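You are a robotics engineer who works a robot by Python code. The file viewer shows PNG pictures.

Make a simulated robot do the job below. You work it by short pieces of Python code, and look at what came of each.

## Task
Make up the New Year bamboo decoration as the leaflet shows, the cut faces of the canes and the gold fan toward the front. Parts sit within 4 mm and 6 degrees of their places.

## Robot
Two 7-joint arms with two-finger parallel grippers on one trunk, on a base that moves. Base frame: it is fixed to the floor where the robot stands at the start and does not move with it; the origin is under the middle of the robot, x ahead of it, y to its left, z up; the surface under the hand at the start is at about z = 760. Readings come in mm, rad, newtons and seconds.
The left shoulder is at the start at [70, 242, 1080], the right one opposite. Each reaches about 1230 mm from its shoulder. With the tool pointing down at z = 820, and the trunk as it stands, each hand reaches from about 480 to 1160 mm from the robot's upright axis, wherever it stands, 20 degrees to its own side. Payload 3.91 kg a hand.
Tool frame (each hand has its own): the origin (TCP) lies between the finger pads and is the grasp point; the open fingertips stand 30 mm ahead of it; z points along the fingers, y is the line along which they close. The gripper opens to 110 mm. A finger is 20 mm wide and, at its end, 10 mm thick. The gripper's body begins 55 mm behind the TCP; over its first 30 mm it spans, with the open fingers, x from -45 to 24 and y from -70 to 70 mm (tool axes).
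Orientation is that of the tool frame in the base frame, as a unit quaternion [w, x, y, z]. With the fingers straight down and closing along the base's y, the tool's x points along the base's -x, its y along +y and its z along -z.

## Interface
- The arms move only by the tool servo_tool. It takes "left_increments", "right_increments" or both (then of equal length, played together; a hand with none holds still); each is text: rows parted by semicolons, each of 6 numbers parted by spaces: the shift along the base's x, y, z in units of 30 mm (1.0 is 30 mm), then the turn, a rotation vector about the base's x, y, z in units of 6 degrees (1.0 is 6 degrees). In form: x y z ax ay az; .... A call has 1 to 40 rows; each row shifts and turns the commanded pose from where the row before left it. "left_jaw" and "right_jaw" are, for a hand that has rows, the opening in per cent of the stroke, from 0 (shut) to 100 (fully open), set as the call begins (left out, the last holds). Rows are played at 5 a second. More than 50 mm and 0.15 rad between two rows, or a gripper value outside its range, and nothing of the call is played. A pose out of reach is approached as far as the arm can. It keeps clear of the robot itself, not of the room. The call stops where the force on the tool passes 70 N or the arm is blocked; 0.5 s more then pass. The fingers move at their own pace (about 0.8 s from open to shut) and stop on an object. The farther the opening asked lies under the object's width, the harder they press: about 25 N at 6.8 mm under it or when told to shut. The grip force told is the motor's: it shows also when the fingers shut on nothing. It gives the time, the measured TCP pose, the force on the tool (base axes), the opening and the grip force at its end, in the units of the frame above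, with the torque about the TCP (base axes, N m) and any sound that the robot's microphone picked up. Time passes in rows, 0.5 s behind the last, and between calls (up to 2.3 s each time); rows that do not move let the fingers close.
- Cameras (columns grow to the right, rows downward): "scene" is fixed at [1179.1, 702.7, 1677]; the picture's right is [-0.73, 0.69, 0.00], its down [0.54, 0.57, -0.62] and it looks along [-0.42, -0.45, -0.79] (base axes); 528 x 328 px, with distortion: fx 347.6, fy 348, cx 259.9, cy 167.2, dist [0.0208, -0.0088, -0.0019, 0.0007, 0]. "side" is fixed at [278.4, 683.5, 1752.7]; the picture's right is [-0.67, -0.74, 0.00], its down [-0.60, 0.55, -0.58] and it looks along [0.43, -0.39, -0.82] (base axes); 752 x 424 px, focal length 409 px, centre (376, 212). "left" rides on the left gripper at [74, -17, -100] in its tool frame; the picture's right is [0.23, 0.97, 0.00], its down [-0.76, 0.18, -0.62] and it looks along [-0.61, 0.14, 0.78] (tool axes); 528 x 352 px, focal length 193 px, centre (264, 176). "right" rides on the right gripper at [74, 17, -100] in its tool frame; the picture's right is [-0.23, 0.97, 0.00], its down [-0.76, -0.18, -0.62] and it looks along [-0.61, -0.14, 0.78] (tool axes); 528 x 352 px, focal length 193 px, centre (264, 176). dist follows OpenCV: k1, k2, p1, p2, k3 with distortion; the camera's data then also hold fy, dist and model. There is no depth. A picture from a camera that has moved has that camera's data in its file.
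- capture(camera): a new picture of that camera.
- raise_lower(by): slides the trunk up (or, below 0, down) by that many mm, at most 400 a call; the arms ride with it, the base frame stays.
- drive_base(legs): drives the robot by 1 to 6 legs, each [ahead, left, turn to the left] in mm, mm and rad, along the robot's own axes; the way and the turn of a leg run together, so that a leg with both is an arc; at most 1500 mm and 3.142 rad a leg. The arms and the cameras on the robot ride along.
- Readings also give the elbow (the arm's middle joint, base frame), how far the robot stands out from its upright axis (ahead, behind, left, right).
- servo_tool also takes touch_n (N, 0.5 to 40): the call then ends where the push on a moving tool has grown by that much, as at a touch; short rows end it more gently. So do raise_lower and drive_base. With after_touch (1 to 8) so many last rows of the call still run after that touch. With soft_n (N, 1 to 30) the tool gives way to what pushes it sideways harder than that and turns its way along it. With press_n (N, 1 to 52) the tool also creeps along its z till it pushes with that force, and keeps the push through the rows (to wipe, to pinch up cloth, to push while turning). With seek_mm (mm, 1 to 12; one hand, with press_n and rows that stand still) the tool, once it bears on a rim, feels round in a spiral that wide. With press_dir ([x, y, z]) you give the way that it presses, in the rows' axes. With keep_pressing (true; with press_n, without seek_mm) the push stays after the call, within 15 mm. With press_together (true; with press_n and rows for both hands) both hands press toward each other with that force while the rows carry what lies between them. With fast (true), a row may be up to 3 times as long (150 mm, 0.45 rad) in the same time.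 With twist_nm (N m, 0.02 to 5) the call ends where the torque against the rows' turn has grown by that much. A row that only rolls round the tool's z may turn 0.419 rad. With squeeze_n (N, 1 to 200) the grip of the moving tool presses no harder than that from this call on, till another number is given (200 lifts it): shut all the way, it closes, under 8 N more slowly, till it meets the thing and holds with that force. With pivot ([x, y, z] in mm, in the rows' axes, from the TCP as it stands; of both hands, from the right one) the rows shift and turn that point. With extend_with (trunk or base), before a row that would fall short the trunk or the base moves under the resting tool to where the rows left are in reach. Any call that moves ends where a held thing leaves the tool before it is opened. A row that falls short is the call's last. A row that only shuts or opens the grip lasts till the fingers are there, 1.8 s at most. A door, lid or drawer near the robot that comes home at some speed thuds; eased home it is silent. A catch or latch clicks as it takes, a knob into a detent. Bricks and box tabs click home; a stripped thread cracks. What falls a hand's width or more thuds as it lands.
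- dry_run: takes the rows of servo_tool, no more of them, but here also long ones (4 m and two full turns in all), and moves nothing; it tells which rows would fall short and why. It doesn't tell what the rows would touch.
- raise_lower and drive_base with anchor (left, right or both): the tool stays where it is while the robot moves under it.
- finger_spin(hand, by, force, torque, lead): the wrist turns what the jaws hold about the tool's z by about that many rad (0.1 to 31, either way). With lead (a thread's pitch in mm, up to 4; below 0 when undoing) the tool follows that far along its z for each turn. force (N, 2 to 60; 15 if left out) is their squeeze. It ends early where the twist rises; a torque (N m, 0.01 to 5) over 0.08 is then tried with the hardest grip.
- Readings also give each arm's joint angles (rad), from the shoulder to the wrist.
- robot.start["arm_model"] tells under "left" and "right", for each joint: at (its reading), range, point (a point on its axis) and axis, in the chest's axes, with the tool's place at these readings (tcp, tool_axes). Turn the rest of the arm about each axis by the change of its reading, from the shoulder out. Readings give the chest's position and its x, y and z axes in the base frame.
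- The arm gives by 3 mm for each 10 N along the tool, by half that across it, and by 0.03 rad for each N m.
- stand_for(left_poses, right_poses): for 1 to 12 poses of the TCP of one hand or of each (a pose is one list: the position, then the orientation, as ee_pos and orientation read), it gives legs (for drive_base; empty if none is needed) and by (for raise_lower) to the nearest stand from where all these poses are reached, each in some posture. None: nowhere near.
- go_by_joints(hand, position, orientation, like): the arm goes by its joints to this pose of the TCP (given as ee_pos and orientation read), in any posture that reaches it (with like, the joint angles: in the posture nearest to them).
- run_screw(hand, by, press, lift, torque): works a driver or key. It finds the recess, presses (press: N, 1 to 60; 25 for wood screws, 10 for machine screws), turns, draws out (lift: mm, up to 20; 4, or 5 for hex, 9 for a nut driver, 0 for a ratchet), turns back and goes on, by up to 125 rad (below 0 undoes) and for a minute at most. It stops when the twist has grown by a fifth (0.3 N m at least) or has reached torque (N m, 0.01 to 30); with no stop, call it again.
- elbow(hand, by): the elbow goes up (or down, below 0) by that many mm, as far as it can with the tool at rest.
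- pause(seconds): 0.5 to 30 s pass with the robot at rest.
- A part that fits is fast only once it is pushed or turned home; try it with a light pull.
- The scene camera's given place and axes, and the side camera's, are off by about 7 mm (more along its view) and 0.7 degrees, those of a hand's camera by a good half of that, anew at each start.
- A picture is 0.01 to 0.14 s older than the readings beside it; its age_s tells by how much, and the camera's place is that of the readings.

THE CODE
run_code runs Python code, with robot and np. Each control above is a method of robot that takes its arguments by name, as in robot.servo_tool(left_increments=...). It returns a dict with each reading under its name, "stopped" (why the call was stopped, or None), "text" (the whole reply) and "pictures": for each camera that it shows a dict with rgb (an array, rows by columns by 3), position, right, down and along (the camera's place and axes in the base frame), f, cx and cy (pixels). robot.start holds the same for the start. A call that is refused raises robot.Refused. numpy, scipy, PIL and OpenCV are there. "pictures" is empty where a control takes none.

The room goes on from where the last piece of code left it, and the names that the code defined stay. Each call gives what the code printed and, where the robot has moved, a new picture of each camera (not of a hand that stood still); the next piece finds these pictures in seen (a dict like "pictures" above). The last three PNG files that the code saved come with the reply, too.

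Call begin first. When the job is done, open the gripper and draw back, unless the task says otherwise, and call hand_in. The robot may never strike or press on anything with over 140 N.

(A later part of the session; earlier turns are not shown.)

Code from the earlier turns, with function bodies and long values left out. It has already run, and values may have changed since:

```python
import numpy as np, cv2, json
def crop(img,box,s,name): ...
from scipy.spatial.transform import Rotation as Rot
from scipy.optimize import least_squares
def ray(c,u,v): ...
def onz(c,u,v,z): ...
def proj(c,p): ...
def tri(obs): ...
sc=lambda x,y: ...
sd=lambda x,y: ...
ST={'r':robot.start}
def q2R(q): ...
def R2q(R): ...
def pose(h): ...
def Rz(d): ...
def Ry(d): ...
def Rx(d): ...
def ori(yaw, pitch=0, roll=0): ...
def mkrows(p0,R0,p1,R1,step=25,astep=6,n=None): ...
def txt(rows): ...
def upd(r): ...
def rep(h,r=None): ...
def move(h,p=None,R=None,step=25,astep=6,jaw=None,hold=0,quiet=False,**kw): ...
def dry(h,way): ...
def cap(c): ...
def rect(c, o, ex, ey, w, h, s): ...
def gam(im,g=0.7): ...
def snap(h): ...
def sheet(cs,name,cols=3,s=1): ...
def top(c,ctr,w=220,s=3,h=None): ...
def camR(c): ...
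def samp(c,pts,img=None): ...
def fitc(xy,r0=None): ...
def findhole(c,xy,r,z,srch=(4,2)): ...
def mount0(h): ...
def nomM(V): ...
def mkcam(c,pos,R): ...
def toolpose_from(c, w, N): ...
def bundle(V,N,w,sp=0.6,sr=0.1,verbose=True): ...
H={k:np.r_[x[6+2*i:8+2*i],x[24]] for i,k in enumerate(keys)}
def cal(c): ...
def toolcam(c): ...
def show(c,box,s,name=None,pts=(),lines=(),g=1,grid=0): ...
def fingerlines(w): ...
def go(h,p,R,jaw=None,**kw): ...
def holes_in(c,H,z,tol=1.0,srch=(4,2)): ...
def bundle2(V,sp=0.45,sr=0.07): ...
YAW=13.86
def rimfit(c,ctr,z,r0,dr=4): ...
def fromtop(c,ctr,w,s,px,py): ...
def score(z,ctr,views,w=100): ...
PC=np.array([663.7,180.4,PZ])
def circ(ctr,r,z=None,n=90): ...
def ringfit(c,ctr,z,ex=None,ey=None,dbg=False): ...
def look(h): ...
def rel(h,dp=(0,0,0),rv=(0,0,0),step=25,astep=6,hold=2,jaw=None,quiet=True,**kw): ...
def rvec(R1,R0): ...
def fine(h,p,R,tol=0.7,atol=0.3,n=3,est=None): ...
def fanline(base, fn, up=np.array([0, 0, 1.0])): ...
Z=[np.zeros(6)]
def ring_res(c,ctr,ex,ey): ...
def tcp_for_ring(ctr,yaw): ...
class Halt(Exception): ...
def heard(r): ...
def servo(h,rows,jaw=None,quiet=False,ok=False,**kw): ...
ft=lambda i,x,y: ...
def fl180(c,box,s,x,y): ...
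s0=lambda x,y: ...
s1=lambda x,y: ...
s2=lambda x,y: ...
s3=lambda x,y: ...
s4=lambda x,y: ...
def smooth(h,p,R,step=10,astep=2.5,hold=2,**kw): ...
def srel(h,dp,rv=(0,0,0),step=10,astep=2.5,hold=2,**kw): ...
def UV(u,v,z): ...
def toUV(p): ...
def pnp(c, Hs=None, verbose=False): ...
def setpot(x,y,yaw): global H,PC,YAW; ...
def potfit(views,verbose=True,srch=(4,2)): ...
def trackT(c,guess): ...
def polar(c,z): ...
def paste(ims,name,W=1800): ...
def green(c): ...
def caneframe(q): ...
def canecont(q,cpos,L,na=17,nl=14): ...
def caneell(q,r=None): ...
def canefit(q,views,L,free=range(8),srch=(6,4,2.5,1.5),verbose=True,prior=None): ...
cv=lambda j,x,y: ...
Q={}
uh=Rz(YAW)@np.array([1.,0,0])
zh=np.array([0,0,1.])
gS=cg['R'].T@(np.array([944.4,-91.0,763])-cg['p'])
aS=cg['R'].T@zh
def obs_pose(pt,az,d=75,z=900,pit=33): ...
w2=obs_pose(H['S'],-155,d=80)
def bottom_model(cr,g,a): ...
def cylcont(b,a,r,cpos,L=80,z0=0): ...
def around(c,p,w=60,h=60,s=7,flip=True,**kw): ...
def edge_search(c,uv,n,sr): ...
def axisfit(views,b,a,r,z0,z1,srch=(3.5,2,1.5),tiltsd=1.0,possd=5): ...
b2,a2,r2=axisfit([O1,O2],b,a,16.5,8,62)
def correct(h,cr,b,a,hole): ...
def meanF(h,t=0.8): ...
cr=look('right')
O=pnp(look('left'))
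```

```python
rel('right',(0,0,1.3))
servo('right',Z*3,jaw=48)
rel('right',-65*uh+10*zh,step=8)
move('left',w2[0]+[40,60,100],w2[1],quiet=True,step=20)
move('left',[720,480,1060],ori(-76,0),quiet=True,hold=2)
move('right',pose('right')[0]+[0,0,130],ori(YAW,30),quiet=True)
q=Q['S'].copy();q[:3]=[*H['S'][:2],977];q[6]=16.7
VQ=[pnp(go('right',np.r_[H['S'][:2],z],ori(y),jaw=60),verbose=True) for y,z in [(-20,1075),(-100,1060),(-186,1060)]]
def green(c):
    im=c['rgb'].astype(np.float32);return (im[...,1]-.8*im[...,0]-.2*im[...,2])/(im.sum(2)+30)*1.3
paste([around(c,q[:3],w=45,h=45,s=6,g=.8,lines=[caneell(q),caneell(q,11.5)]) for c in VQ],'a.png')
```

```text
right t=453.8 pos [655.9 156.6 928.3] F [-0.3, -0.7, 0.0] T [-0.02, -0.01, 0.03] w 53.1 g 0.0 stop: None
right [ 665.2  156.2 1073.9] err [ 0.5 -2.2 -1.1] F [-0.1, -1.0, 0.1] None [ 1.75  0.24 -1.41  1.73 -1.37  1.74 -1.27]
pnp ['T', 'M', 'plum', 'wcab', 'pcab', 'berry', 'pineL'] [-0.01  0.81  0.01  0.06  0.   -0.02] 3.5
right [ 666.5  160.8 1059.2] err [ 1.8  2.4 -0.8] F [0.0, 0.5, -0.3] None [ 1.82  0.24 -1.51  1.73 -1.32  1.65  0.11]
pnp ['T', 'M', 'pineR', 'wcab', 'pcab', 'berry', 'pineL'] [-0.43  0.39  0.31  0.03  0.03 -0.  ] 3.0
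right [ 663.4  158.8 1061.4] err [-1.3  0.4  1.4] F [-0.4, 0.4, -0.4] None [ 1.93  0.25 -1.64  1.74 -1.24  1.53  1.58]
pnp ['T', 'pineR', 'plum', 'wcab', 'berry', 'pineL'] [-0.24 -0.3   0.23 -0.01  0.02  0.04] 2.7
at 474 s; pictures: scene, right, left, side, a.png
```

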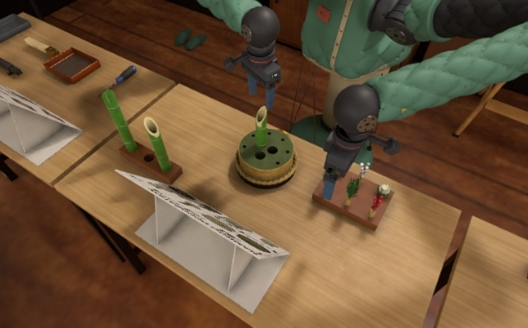

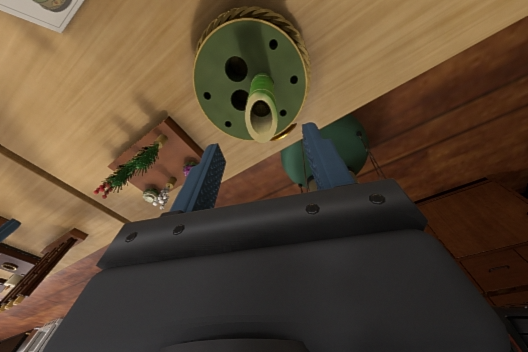

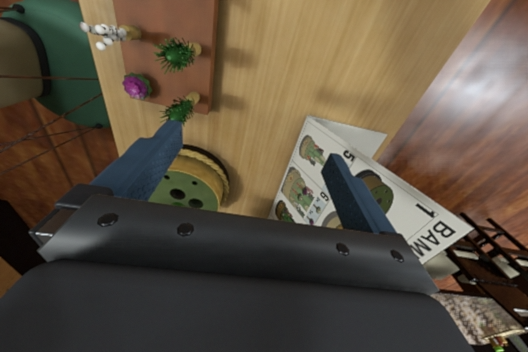

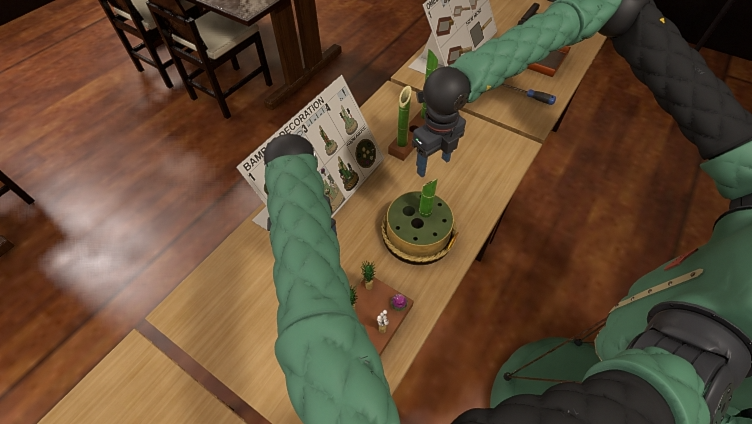

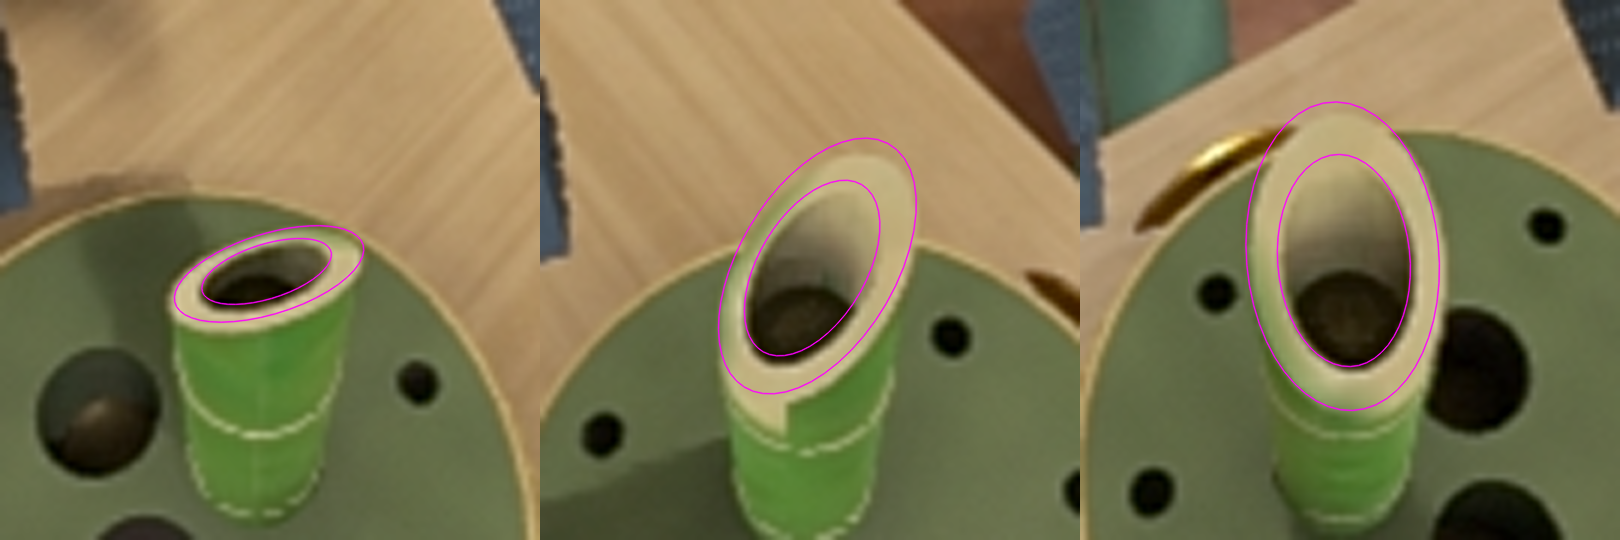

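```python
def ellfit(q,views,ri=11.5,free=(0,1,2,5,6,7),fri=True,srch=(4,2.5,1.5,1.2),verbose=True):
    q=np.array(q,float);free=list(free)
    def cont(q,ri,c):
        o,a,f,g=caneframe(q);nrm=a+f*np.tan(np.radians(q[7]));nrm/=np.linalg.norm(nrm)
        return [proj(c,caneell(q))[:-1],proj(c,caneell(q,ri))[:-1]]
    def facing(q,c):
        o,a,f,g=caneframe(q);nrm=a+f*np.tan(np.radians(q[7]));nrm/=np.linalg.norm(nrm);d=c['position']-o;return d@nrm/np.linalg.norm(d)
    views=[c for c in views if facing(q,c)>0.15]
    for sr in srch:
        obs=[]
        for c in views:
            L=cont(q,ri,c);n=[]
            for uv in L:
                t=np.roll(uv,-1,0)-np.roll(uv,1,0);t/=np.linalg.norm(t,axis=1)[:,None];n.append(np.stack([t[:,1],-t[:,0]],1))
            n=np.vstack(n);e,ok=edge_search(c,np.vstack(L),n,sr);obs.append((e,n,ok))
        def f(x):
            qq=q.copy();qq[free]=x[:-1];r_=x[-1] if fri else ri
            return np.concatenate([(((np.vstack(cont(qq,r_,c))-e)*n).sum(1))[ok] for c,(e,n,ok) in zip(views,obs)]+[[(x[-1]-ri)*.1]])
        s=least_squares(f,np.r_[q[free],ri],loss='cauchy',f_scale=max(.4,sr/5));q[free]=s.x[:-1]
        if fri: ri=s.x[-1]
    if verbose: print('ell',q.round(2),'ri',round(ri,2),[int(o[2].sum()) for o in obs],np.median(np.abs(s.fun)).round(2))
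    return q,ri
q[2]=974;q[6]=17;q[7]=56
q,ri=ellfit(q,VQ,srch=(2,1.5,1.2,1.2))
print(H['S'])
for c in VQ: ellfit(q,[c],ri,free=(0,1,5),fri=False,srch=(1.5,1.2))
paste([around(c,q[:3],w=45,h=45,s=6,g=.8,lines=[caneell(q),caneell(q,ri)]) for c in VQ],'a.png')
```

```text
ell [664.93 159.22 974.13   0.     0.    -7.05  16.96  56.46] ri 11.68 [96, 87, 86] 0.19
[664.713 158.389 843.84 ]
ell [664.85 158.84 974.13   0.     0.    -7.92  16.96  56.46] ri 11.68 [95] 0.11
ell [664.88 159.27 974.13   0.     0.    -6.41  16.96  56.46] ri 11.68 [87] 0.13
ell [665.08 159.31 974.13   0.     0.    -6.31  16.96  56.46] ri 11.68 [89] 0.11
at 474 s; pictures: a.png
```

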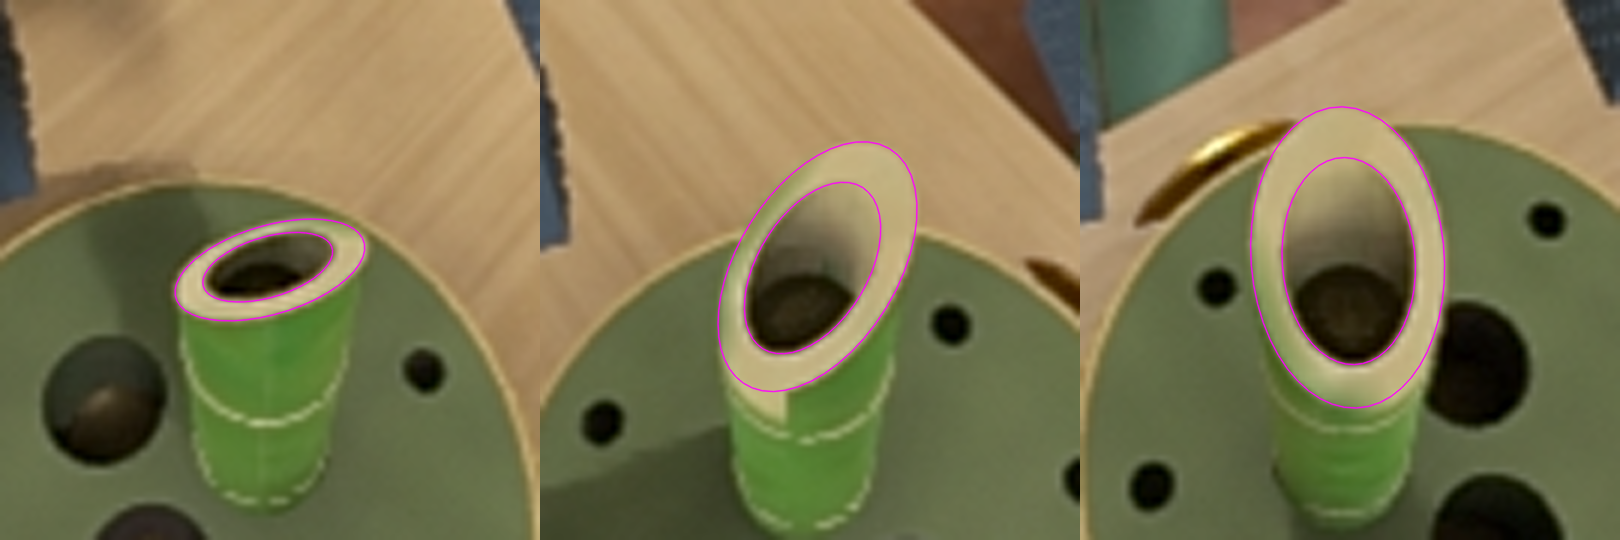

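```python
qS=q.copy();RI=11.7
Rg=ori(-187);pg=np.array([664.85,159.0,955])
c=fine('right',pg+[0,0,85],Rg,est=pnp,n=1)
r=rel('right',(0,0,-85),step=8,touch_n=4);assert not r['stopped']
c=fine('right',pg,Rg,est=pnp,tol=.45,n=4)
servo('right',Z*2,jaw=36)
servo('right',Z*3,jaw=0)
print(meanF('right'))
c=pnp(look('right'),verbose=True);print(c['p'],ST['r']['right_joint angles'])
show(c,(180,20,360,220),5,'a.png',g=.7,lines=[caneell(qS),caneell(qS,RI)])
```

```text
fine right at [ 664.5  158.8 1039.7] err [0.37 0.24 0.34] [ 0.13  0.25 -0.04] it 1
fine right at [664.7 158.8 954.4] err [0.18 0.2  0.6 ] [ 0.2   0.17 -0.09] it 4
right t=486.4 pos [665.7 159.8 954.6] F [0.5, 0.1, -0.5] T [0.0, 0.01, 0.04] w 40.1 g 0.1 stop: None
right t=487.4 pos [666.2 159.4 955. ] F [-0.4, 0.3, 0.4] T [-0.1, -0.05, 0.02] w 32.9 g 24.9 stop: None
(array([-0.4,  0.6, -1.3]), array([-0.12, -0.04,  0.  ]))
pnp ['T', 'pineR', 'plum', 'pineL'] [-1.22 -0.15  0.02 -0.01  0.03 -0.01] 5.1
[664.65  159.49  954.848] [1.834, 0.241, -1.719, 1.784, -1.349, 1.44, 1.639]
at 489 s; pictures: scene, right, side, a.png
```

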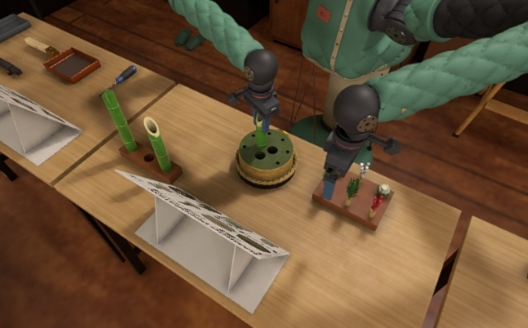

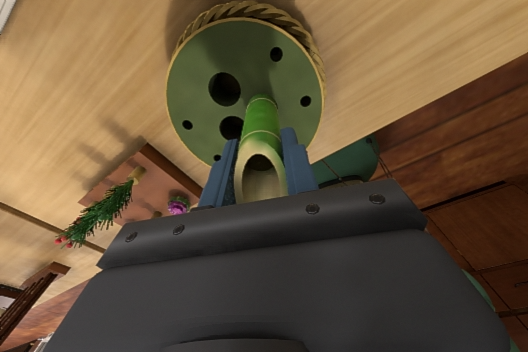

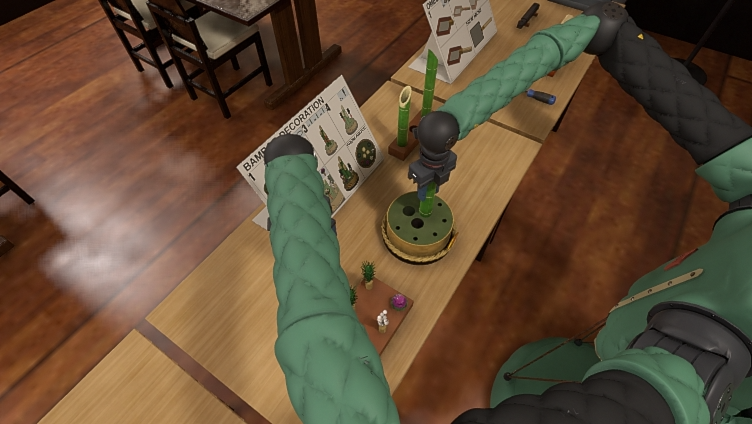

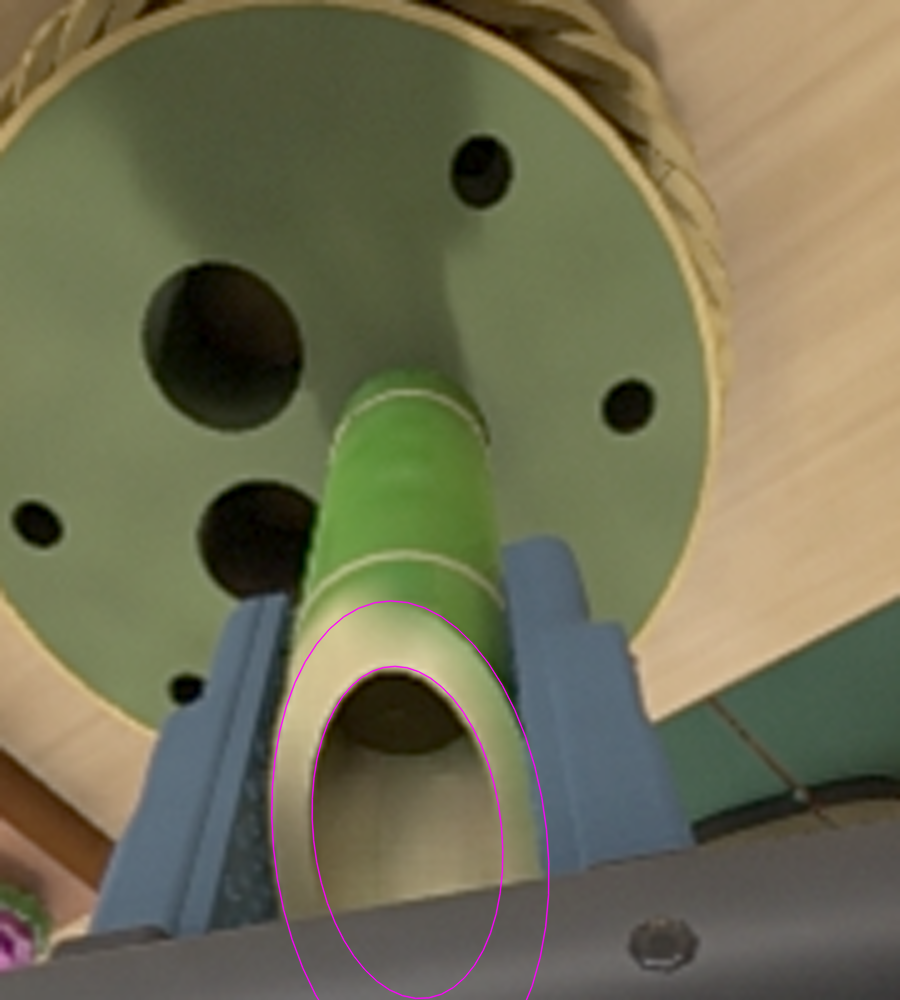

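```python
rel('right',(0,0,3),step=1);print(*meanF('right'))
tot=(YAW+180)-(-7.0)
for i in range(8):
    r=rel('right',(0,0,0),(0,0,tot/8),astep=3.5,hold=1);F,Tq=meanF('right');print(ST['r']['right_ee_pos'],F,Tq)
    if np.linalg.norm(F[:2])>7 or abs(Tq[2])>.3: raise Halt('load')
    if np.linalg.norm(F[:2])>2: rel('right',np.r_[F[:2]*0.2,0])
c=pnp(look('right'),verbose=True);print(c['p'],rvec(c['R'],ori(YAW)))
q=qS.copy();q[5]=YAW+180;q[:3]=c['p']+[0,0,19.3]
q,_=ellfit(q,[c],RI,free=(0,1,2,5),fri=False,srch=(2,1.5,1.2))
show(c,(180,20,360,220),5,'a.png',g=.7,lines=[caneell(q),caneell(q,RI)])
```

```text
[-0.9  0.4 -0.6] [ 0.   -0.01  0.  ]
[665.3, 158.8, 957.5] [-0.5  0.1 -1.5] [-0.01 -0.06  0.02]
[664.8, 160.0, 956.8] [ 1.  -0.4 -0.1] [-0.05 -0.02 -0.04]
[664.9, 159.8, 957.1] [ 0.  -1.2 -0.8] [0.   0.05 0.02]
[665.9, 160.4, 957.5] [-0.2  0.1 -1. ] [0.01 0.03 0.01]
[664.9, 158.8, 957.3] [-0.5  0.2 -1.3] [-0.07  0.05  0.05]
[666.2, 159.3, 958.0] [-0.2 -0.4 -0.4] [-0.08  0.07  0.  ]
[665.7, 159.0, 957.6] [-0.1 -0.2 -0.4] [ 0.   -0.01  0.  ]
[664.8, 160.3, 958.7] [ 0.1 -0.4 -2.3] [-0.1   0.13 -0.01]
pnp ['M', 'plum', 'wcab', 'pcab', 'berry', 'pineL'] [-0.67 -0.12 -0.63 -0.01  0.02 -0.01] 4.1
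[664.968 159.341 957.256] [-0.049  0.067 -0.218]
ell [664.36 159.29 977.53   0.     0.   194.89  16.96  56.46] ri 11.7 [56] 0.13
at 514 s; pictures: scene, right, side, a.png
```

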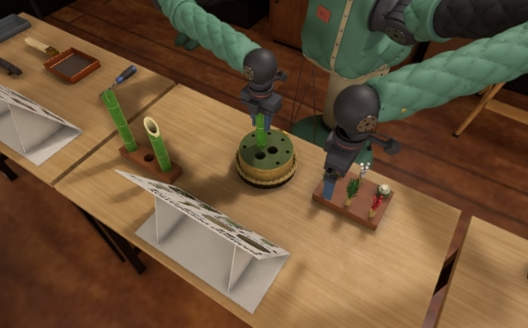

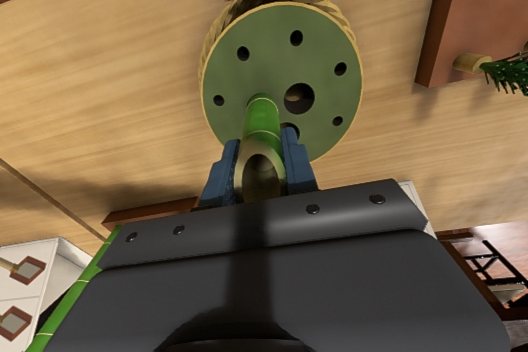

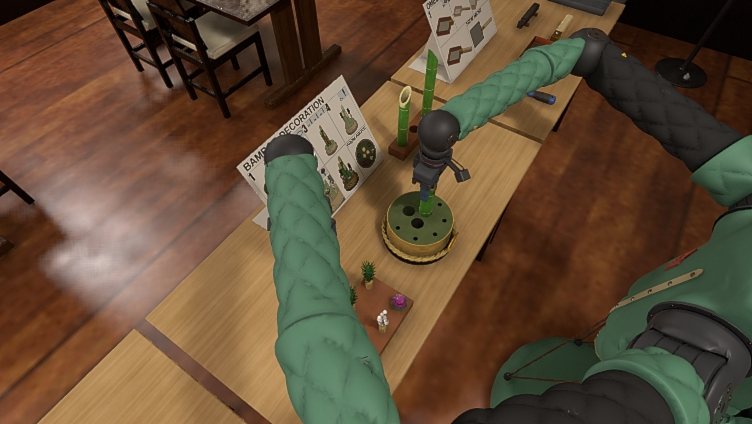

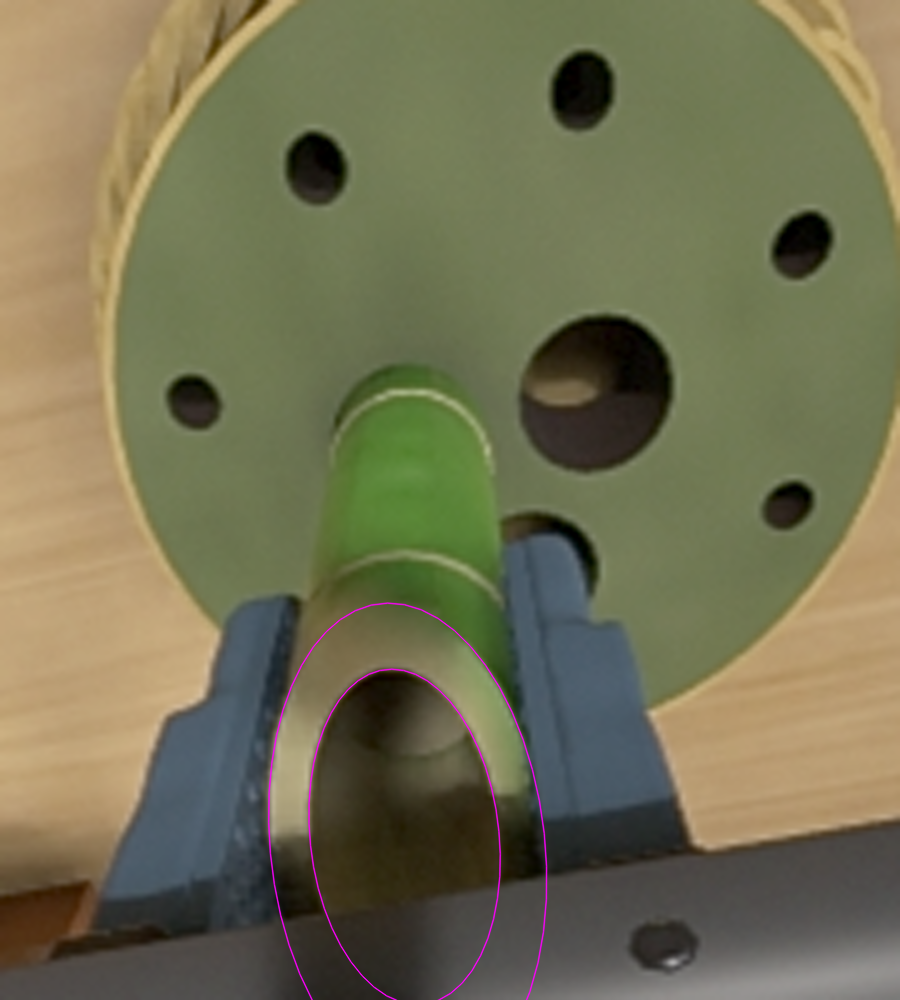

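```python
rel('right',(0,-0.4,0),(0,0,-0.5))
def seat(h,fmax=12,maxd=14,st=1.2):
    d=0
    while d<maxd:
        rel(h,(0,0,-st),step=st,hold=1);d+=st;F,Tq=meanF(h,0.6);print('  ',round(d,1),ST['r'][h+'_ee_pos'],F,Tq)
        if F[2]>fmax: break
    rel(h,(0,0,max(F[2],0)*0.28),hold=1);print('  unloaded',*meanF(h))
seat('right',14)
servo('right',Z*3,jaw=50)
r=rel('right',(0,0,95),step=8,touch_n=5);assert not r['stopped']
VQ=[pnp(look('right'))]
VQ.append(pnp(go('right',np.r_[H['S'][:2],1055],ori(-60),jaw=60)))
q=qS.copy();q[5]=YAW+180
q,_=ellfit(q,VQ,RI,free=(0,1,2,5),fri=False,srch=(2,1.5,1.2));qS=q
print(potfit(VQ),H['S'])
paste([around(c,q[:3],w=45,h=45,s=6,g=.8,lines=[caneell(q),caneell(q,ri)]) for c in VQ],'a.png')
```

```text
1.2 [664.9, 158.9, 957.9] [ 0.5  0.1 -0.4] [ 0.03  0.02 -0.01]
   2.4 [664.9, 158.8, 954.7] [ 0.1 -0.6 -0.4] [ 0.   -0.02  0.  ]
   3.6 [665.2, 159.0, 954.2] [-1.5 -0.6  2.9] [-0.05  0.07  0.01]
   4.8 [665.0, 158.6, 954.2] [-0.9 -0.1  2.9] [0.04 0.03 0.01]
   6.0 [665.7, 158.3, 954.5] [0.5 0.2 8.1] [0.09 0.03 0.  ]
   7.2 [666.1, 158.6, 954.5] [-0.9 -0.8 10.7] [0.   0.05 0.02]
   8.4 [665.9, 158.4, 954.5] [-0.8  0.  12.8] [-0.01  0.05  0.03]
   9.6 [666.1, 158.7, 954.5] [-1.7 -0.6 14.7] [-0.05  0.08 -0.02]
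  unloaded [ 1.1 -0.2  6.5] [ 0.05 -0.05  0.03]
right t=526.3 pos [666.8 158.6 953.4] F [0.7, 0.1, -0.3] T [0.03, 0.02, -0.01] w 55.5 g 0.0 stop: None
right [ 663.4  156.1 1053.8] err [-1.3 -2.3 -1.2] F [-0.1, -0.5, -0.1] None [ 1.85  0.25 -1.56  1.74 -1.3   1.6  -0.6 ]
ell [665.3  158.28 973.72   0.     0.   194.48  16.96  56.46] ri 11.7 [85, 91] 0.1
6 [663.4  180.35  13.85] 0.08
6 [663.37 180.35  13.85] 0.12
[663.384 180.352  13.849] [664.713 158.389 843.84 ]
at 535 s; pictures: scene, right, side, a.png
```

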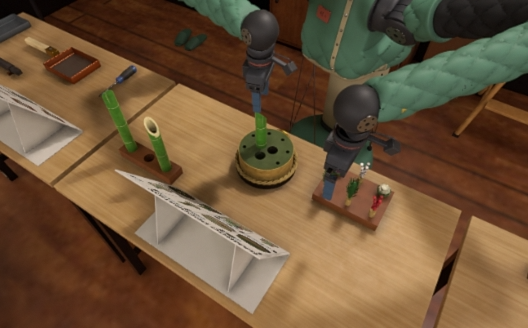

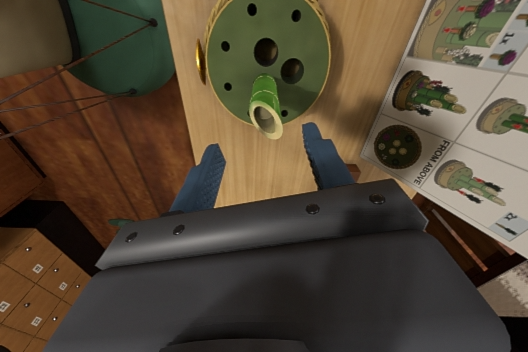

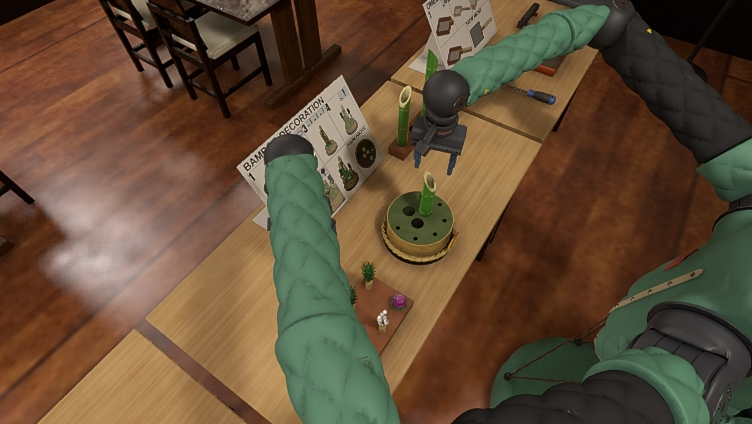

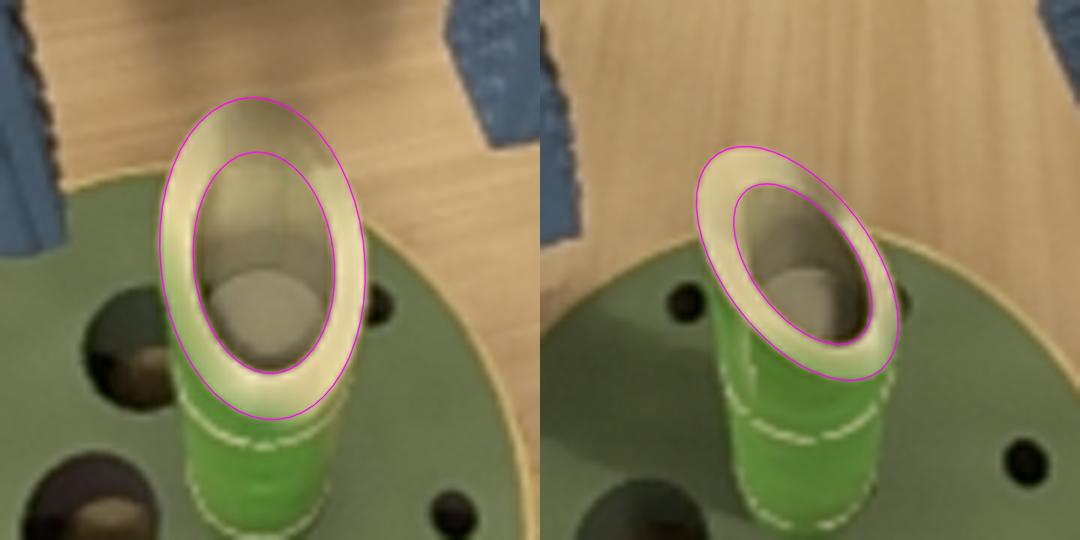

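```python
move('right',[720,100,1130],ori(-70),quiet=True)
VQ=[go('right',np.array([927,-15,z],float),ori(y),jaw=55) for y,z in [(-30,1110),(-90,1100),(-170,1080)]]
q=np.array([927.5,-15.3,985,0,0,100,17,56.5])
paste([around(c,q[:3],w=45,h=45,s=6,g=.8,lines=[caneell(q),caneell(q,RI)]) for c in VQ],'b.png')
q,_=ellfit(q,VQ,RI,free=(0,1,2,5),fri=False,srch=(4,2.5,1.5,1.2));qM=q
for c in VQ: ellfit(q,[c],RI,free=(0,1,5),fri=False,srch=(2,1.5,1.2))
paste([around(c,q[:3],w=45,h=45,s=6,g=.8,lines=[caneell(q),caneell(q,RI)]) for c in VQ],'a.png')
```

```text
right [ 928.5  -15.9 1109.1] err [ 1.5 -0.9 -0.9] F [-0.1, 0.5, 0.4] None [ 1.82  0.32 -1.55  1.19 -1.39  1.75 -1.74]
right [ 926.4  -14.3 1099.4] err [-0.6  0.7 -0.6] F [-0.3, 0.5, -0.4] None [ 1.84  0.32 -1.59  1.2  -1.36  1.72 -0.68]
right [ 926.2  -15.4 1080.8] err [-0.8 -0.4  0.8] F [0.3, 0.7, -0.5] None [ 1.88  0.32 -1.7   1.22 -1.3   1.64  0.7 ]
ell [927.8  -15.01 985.24   0.     0.    94.45  17.    56.5 ] ri 11.7 [95, 90, 96] 0.11
ell [927.95 -15.39 985.24   0.     0.    92.86  17.    56.5 ] ri 11.7 [93] 0.11
ell [927.75 -14.86 985.24   0.     0.    94.53  17.    56.5 ] ri 11.7 [91] 0.12
ell [927.85 -14.89 985.24   0.     0.    94.65  17.    56.5 ] ri 11.7 [96] 0.11
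at 547 s; pictures: scene, right, side, b.png, a.png
```

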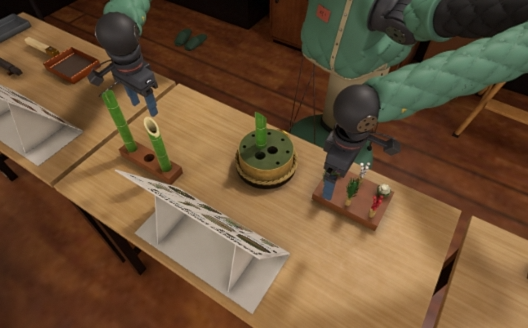

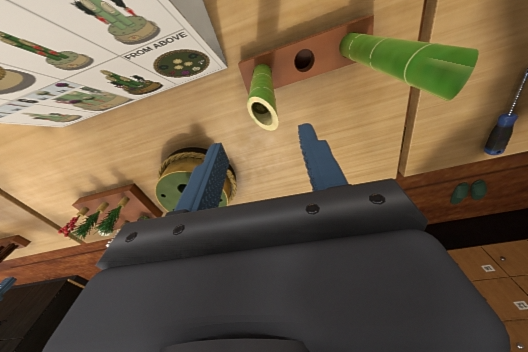

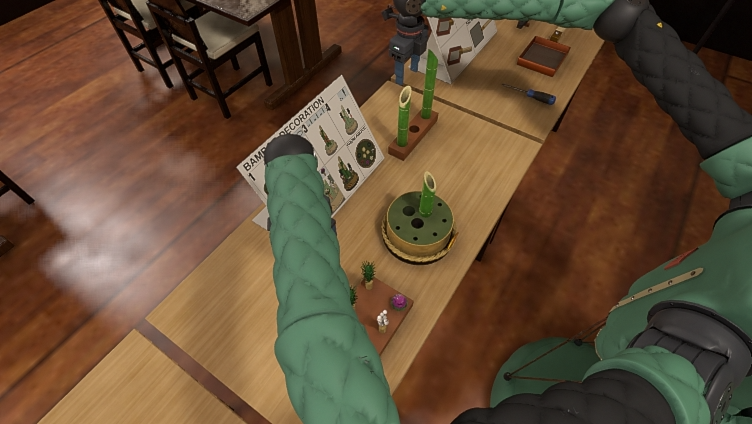

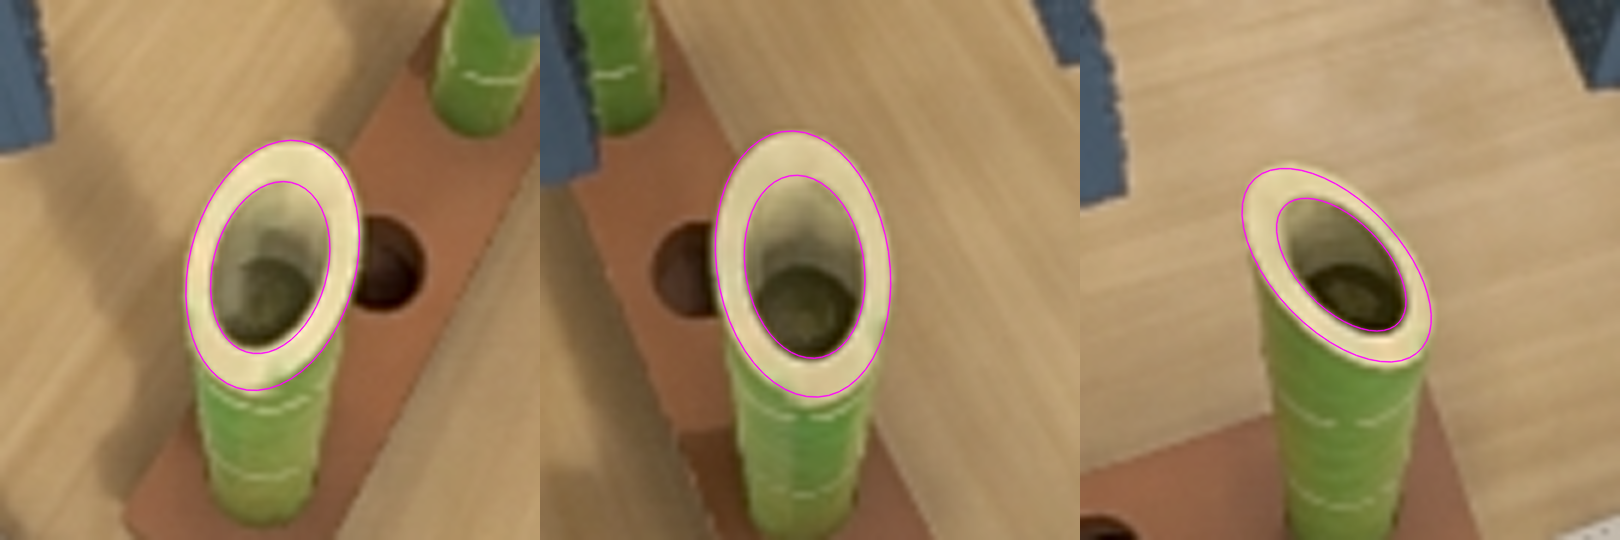

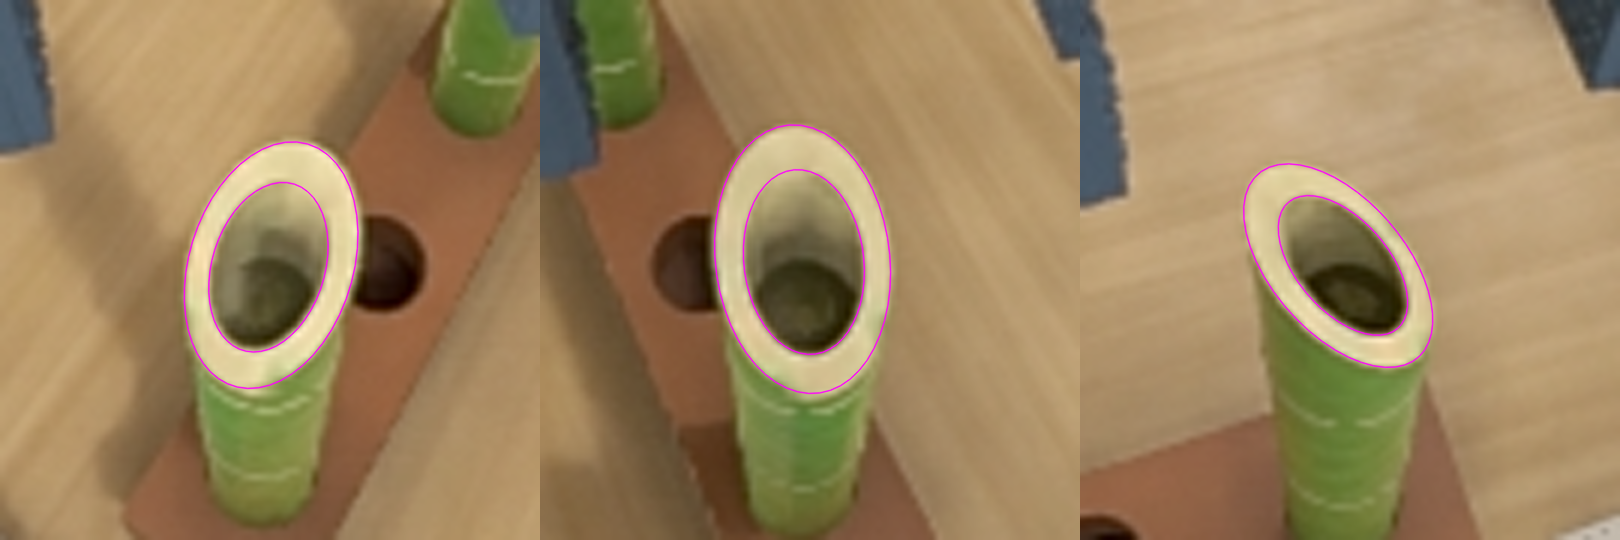

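```python
Rg=ori(94.5-270);pg=np.array([927.8,-15.0,964])
rel('right',(0,0,-30),step=10)
c=fine('right',pg+[0,0,86],Rg,n=2,tol=.6)
q1,_=ellfit(qM,[c],RI,free=(0,1),fri=False,srch=(2.5,1.5,1.2));d=q1[:2]-c['p'][:2];print(d)
r=rel('right',(d[0],d[1],-86),step=8,touch_n=4);assert not r['stopped']
c=look('right');q1,_=ellfit(qM,[c],RI,free=(0,1),fri=False,srch=(2.5,1.5,1.2));print(c['p'],q1[:2]-c['p'][:2],rvec(c['R'],Rg))
a_=show(c,(180,20,360,220),4,g=.7,lines=[caneell(q1),caneell(q1,RI)])
servo('right',Z*2,jaw=36)
servo('right',Z*3,jaw=0)
print(meanF('right'))
cg=look('right');print(cg['p'])
r=srel('right',(0,0,42),step=4,touch_n=8);rep('right');assert not r['stopped']
c=look('right')
paste([a_,show(cg,(180,20,360,220),4,g=.7),show(c,(180,20,360,220),4,g=.7)],'a.png',2200)
```

```text
fine right at [ 927.7  -14.8 1049.7] err [ 0.12 -0.23  0.27] [-0.18 -0.25 -0.01] it 2
ell [927.88 -15.13 985.24   0.     0.    94.45  17.    56.5 ] ri 11.7 [96] 0.11
[ 0.205 -0.364]
ell [928.22 -14.75 985.24   0.     0.    94.45  17.    56.5 ] ri 11.7 [58] 0.11
[927.317 -14.769 963.429] [0.907 0.017] [0.175 0.253 0.037]
right t=556.6 pos [928.4 -14.7 963.8] F [-0.5, 0.0, 0.1] T [0.01, 0.01, 0.05] w 39.1 g 0.0 stop: None
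right t=557.6 pos [928.2 -15.2 964.1] F [0.0, -0.3, -1.1] T [0.02, -0.01, 0.0] w 33.4 g 25.2 stop: None
(array([-0.2, -0.5, -0.4]), array([ 0.01,  0.01, -0.03]))
[928.314 -15.059 963.045]
right t=562.5 pos [ 925.7  -13.1 1007.2] F [0.3, 0.3, -0.9] T [-0.03, 0.01, -0.01] w 33.4 g 24.5 stop: None
at 563 s; pictures: scene, right, side
```

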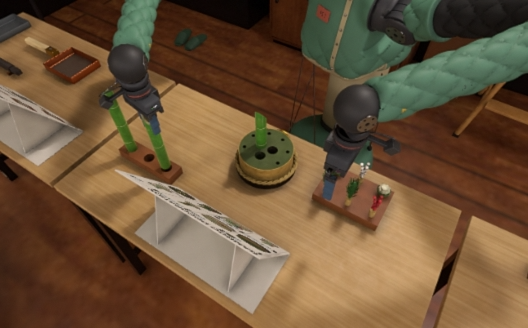

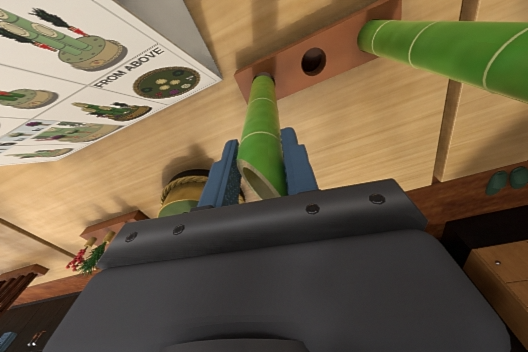

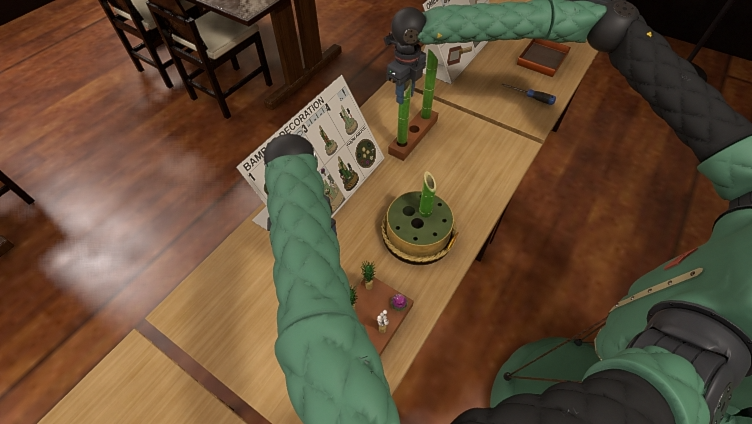

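```python
pu,pv,_=toUV(PC)
gM=np.array([0,0,199.]);
srel('right',-80*uh+55*zh,step=7)
Rm_=ori(YAW-90)
smooth('right',UV(pu+110,pv+35,1065),Rm_,step=9,astep=3.2);rep('right')
smooth('right',UV(pu+0,pv+32,1065),Rm_,step=8);rep('right')
tgt=np.r_[H['M'][:2],1053]
smooth('right',tgt,Rm_,step=4)
cr=fine('right',tgt,Rm_,est=pnp,n=2)
w2=obs_pose(H['M'],-160,d=85);w1=obs_pose(H['M'],-105,d=75)
print(pose('left')[0],w1[0],w2[0])
b,a=bottom_model(cr,gM,np.array([0,0,-1.]));print(b,a)
paste([around(cr,b,w=50,h=70,g=.7,lines=[*cylcont(b,a,17,cr['position'],150),circ(H['M'],17.1)])],'a.png')
```

```text
right t=574.7 pos [ 762.7  243.2 1064.9] F [0.1, -0.7, -0.5] T [0.0, -0.03, 0.0] w 33.3 g 25.1 stop: None
right t=578.6 pos [ 653.2  211.1 1064.6] F [0.3, 0.1, -1.0] T [-0.04, 0.0, 0.0] w 33.3 g 24.7 stop: None
fine right at [ 654.7  200.3 1053.8] err [-0.31 -0.04 -0.82] [ 0.27 -0.04 -0.19] it 2
[ 720.4  481.8 1059.6] [673.826 272.655 900.   ] [734.289 229.282 900.   ]
[654.595 199.325 854.826] [0.001 0.005 1.   ]
at 584 s; pictures: scene, right, side, a.png
```

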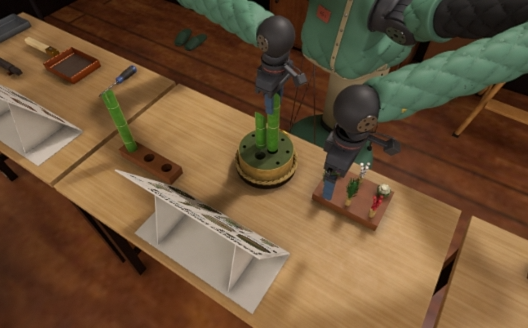

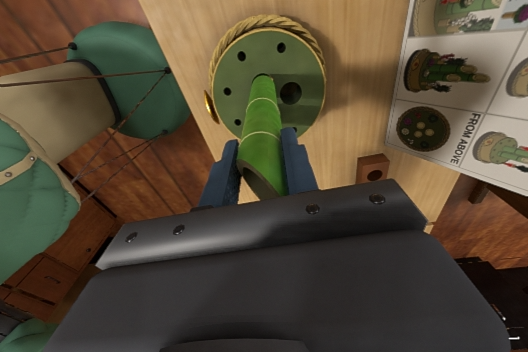

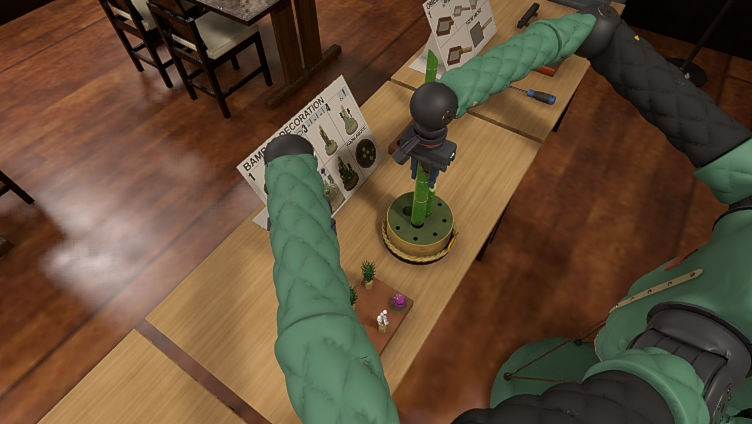

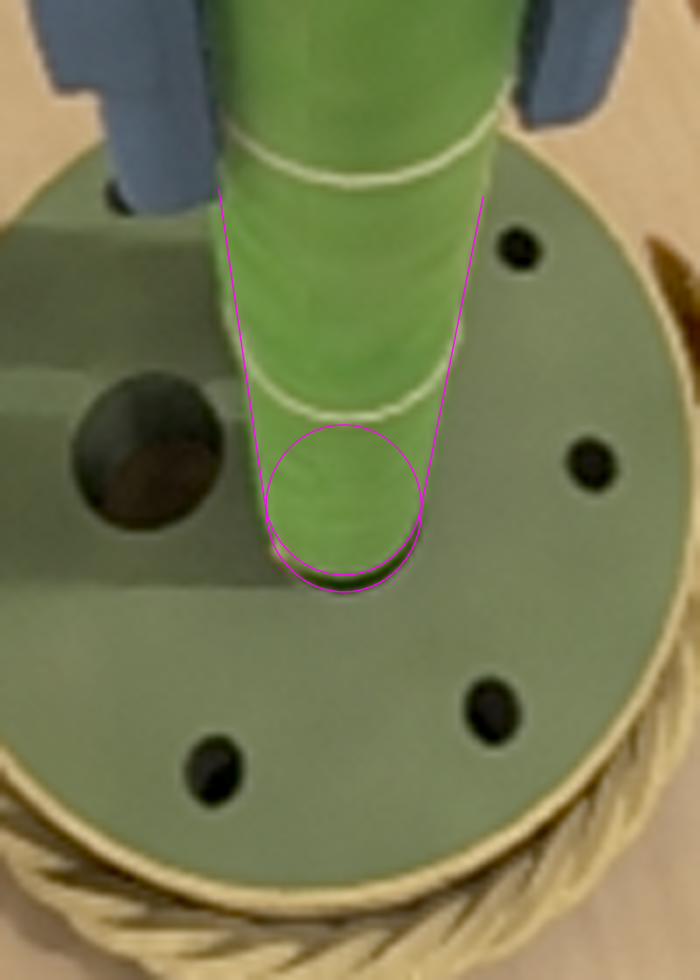

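```python
move('left',[765,345,970],ori(-140,25),hold=0,quiet=True,step=20)
O2=pnp(go('left',*w2,step=15),verbose=True)
cr=pnp(look('right'),verbose=True);b,a=bottom_model(cr,gM,np.array([0,0,-1.]))
b2,a2,r2=axisfit([O2,cr],b,a,17,8,62,srch=(2.5,1.5,1.2))
print(b2,a2,H['M'])
paste([around(c,b+15*zh,g=.7,lines=[*cylcont(b2,a2,r2,c['position']),circ(H['M'],17.1)]) for c in (O2,cr)],'a.png')
```

```text
left [735.7 229.1 902.7] err [ 1.4 -0.2  2.7] F [0.1, -0.3, 0.9] None [-1.12  2.43  0.91  1.68  2.4  -1.47 -2.12]
pnp ['T', 'M', 'plum', 'berry', 'pineL'] [ 0.38  0.26 -0.84 -0.01 -0.02 -0.01] 4.4
pnp ['T', 'wcab', 'pcab', 'berry', 'pineL'] [-0.99 -0.06  0.25 -0.01  0.06 -0.01] 5.0
axisfit [ 0.56  1.33 -0.23 -0.45 16.93] [26, 28] 0.22
[655.168 200.629 854.82 ] [-0.003 -0.003  1.   ] [654.415 200.211 843.84 ]
at 590 s; pictures: scene, left, side, a.png
```

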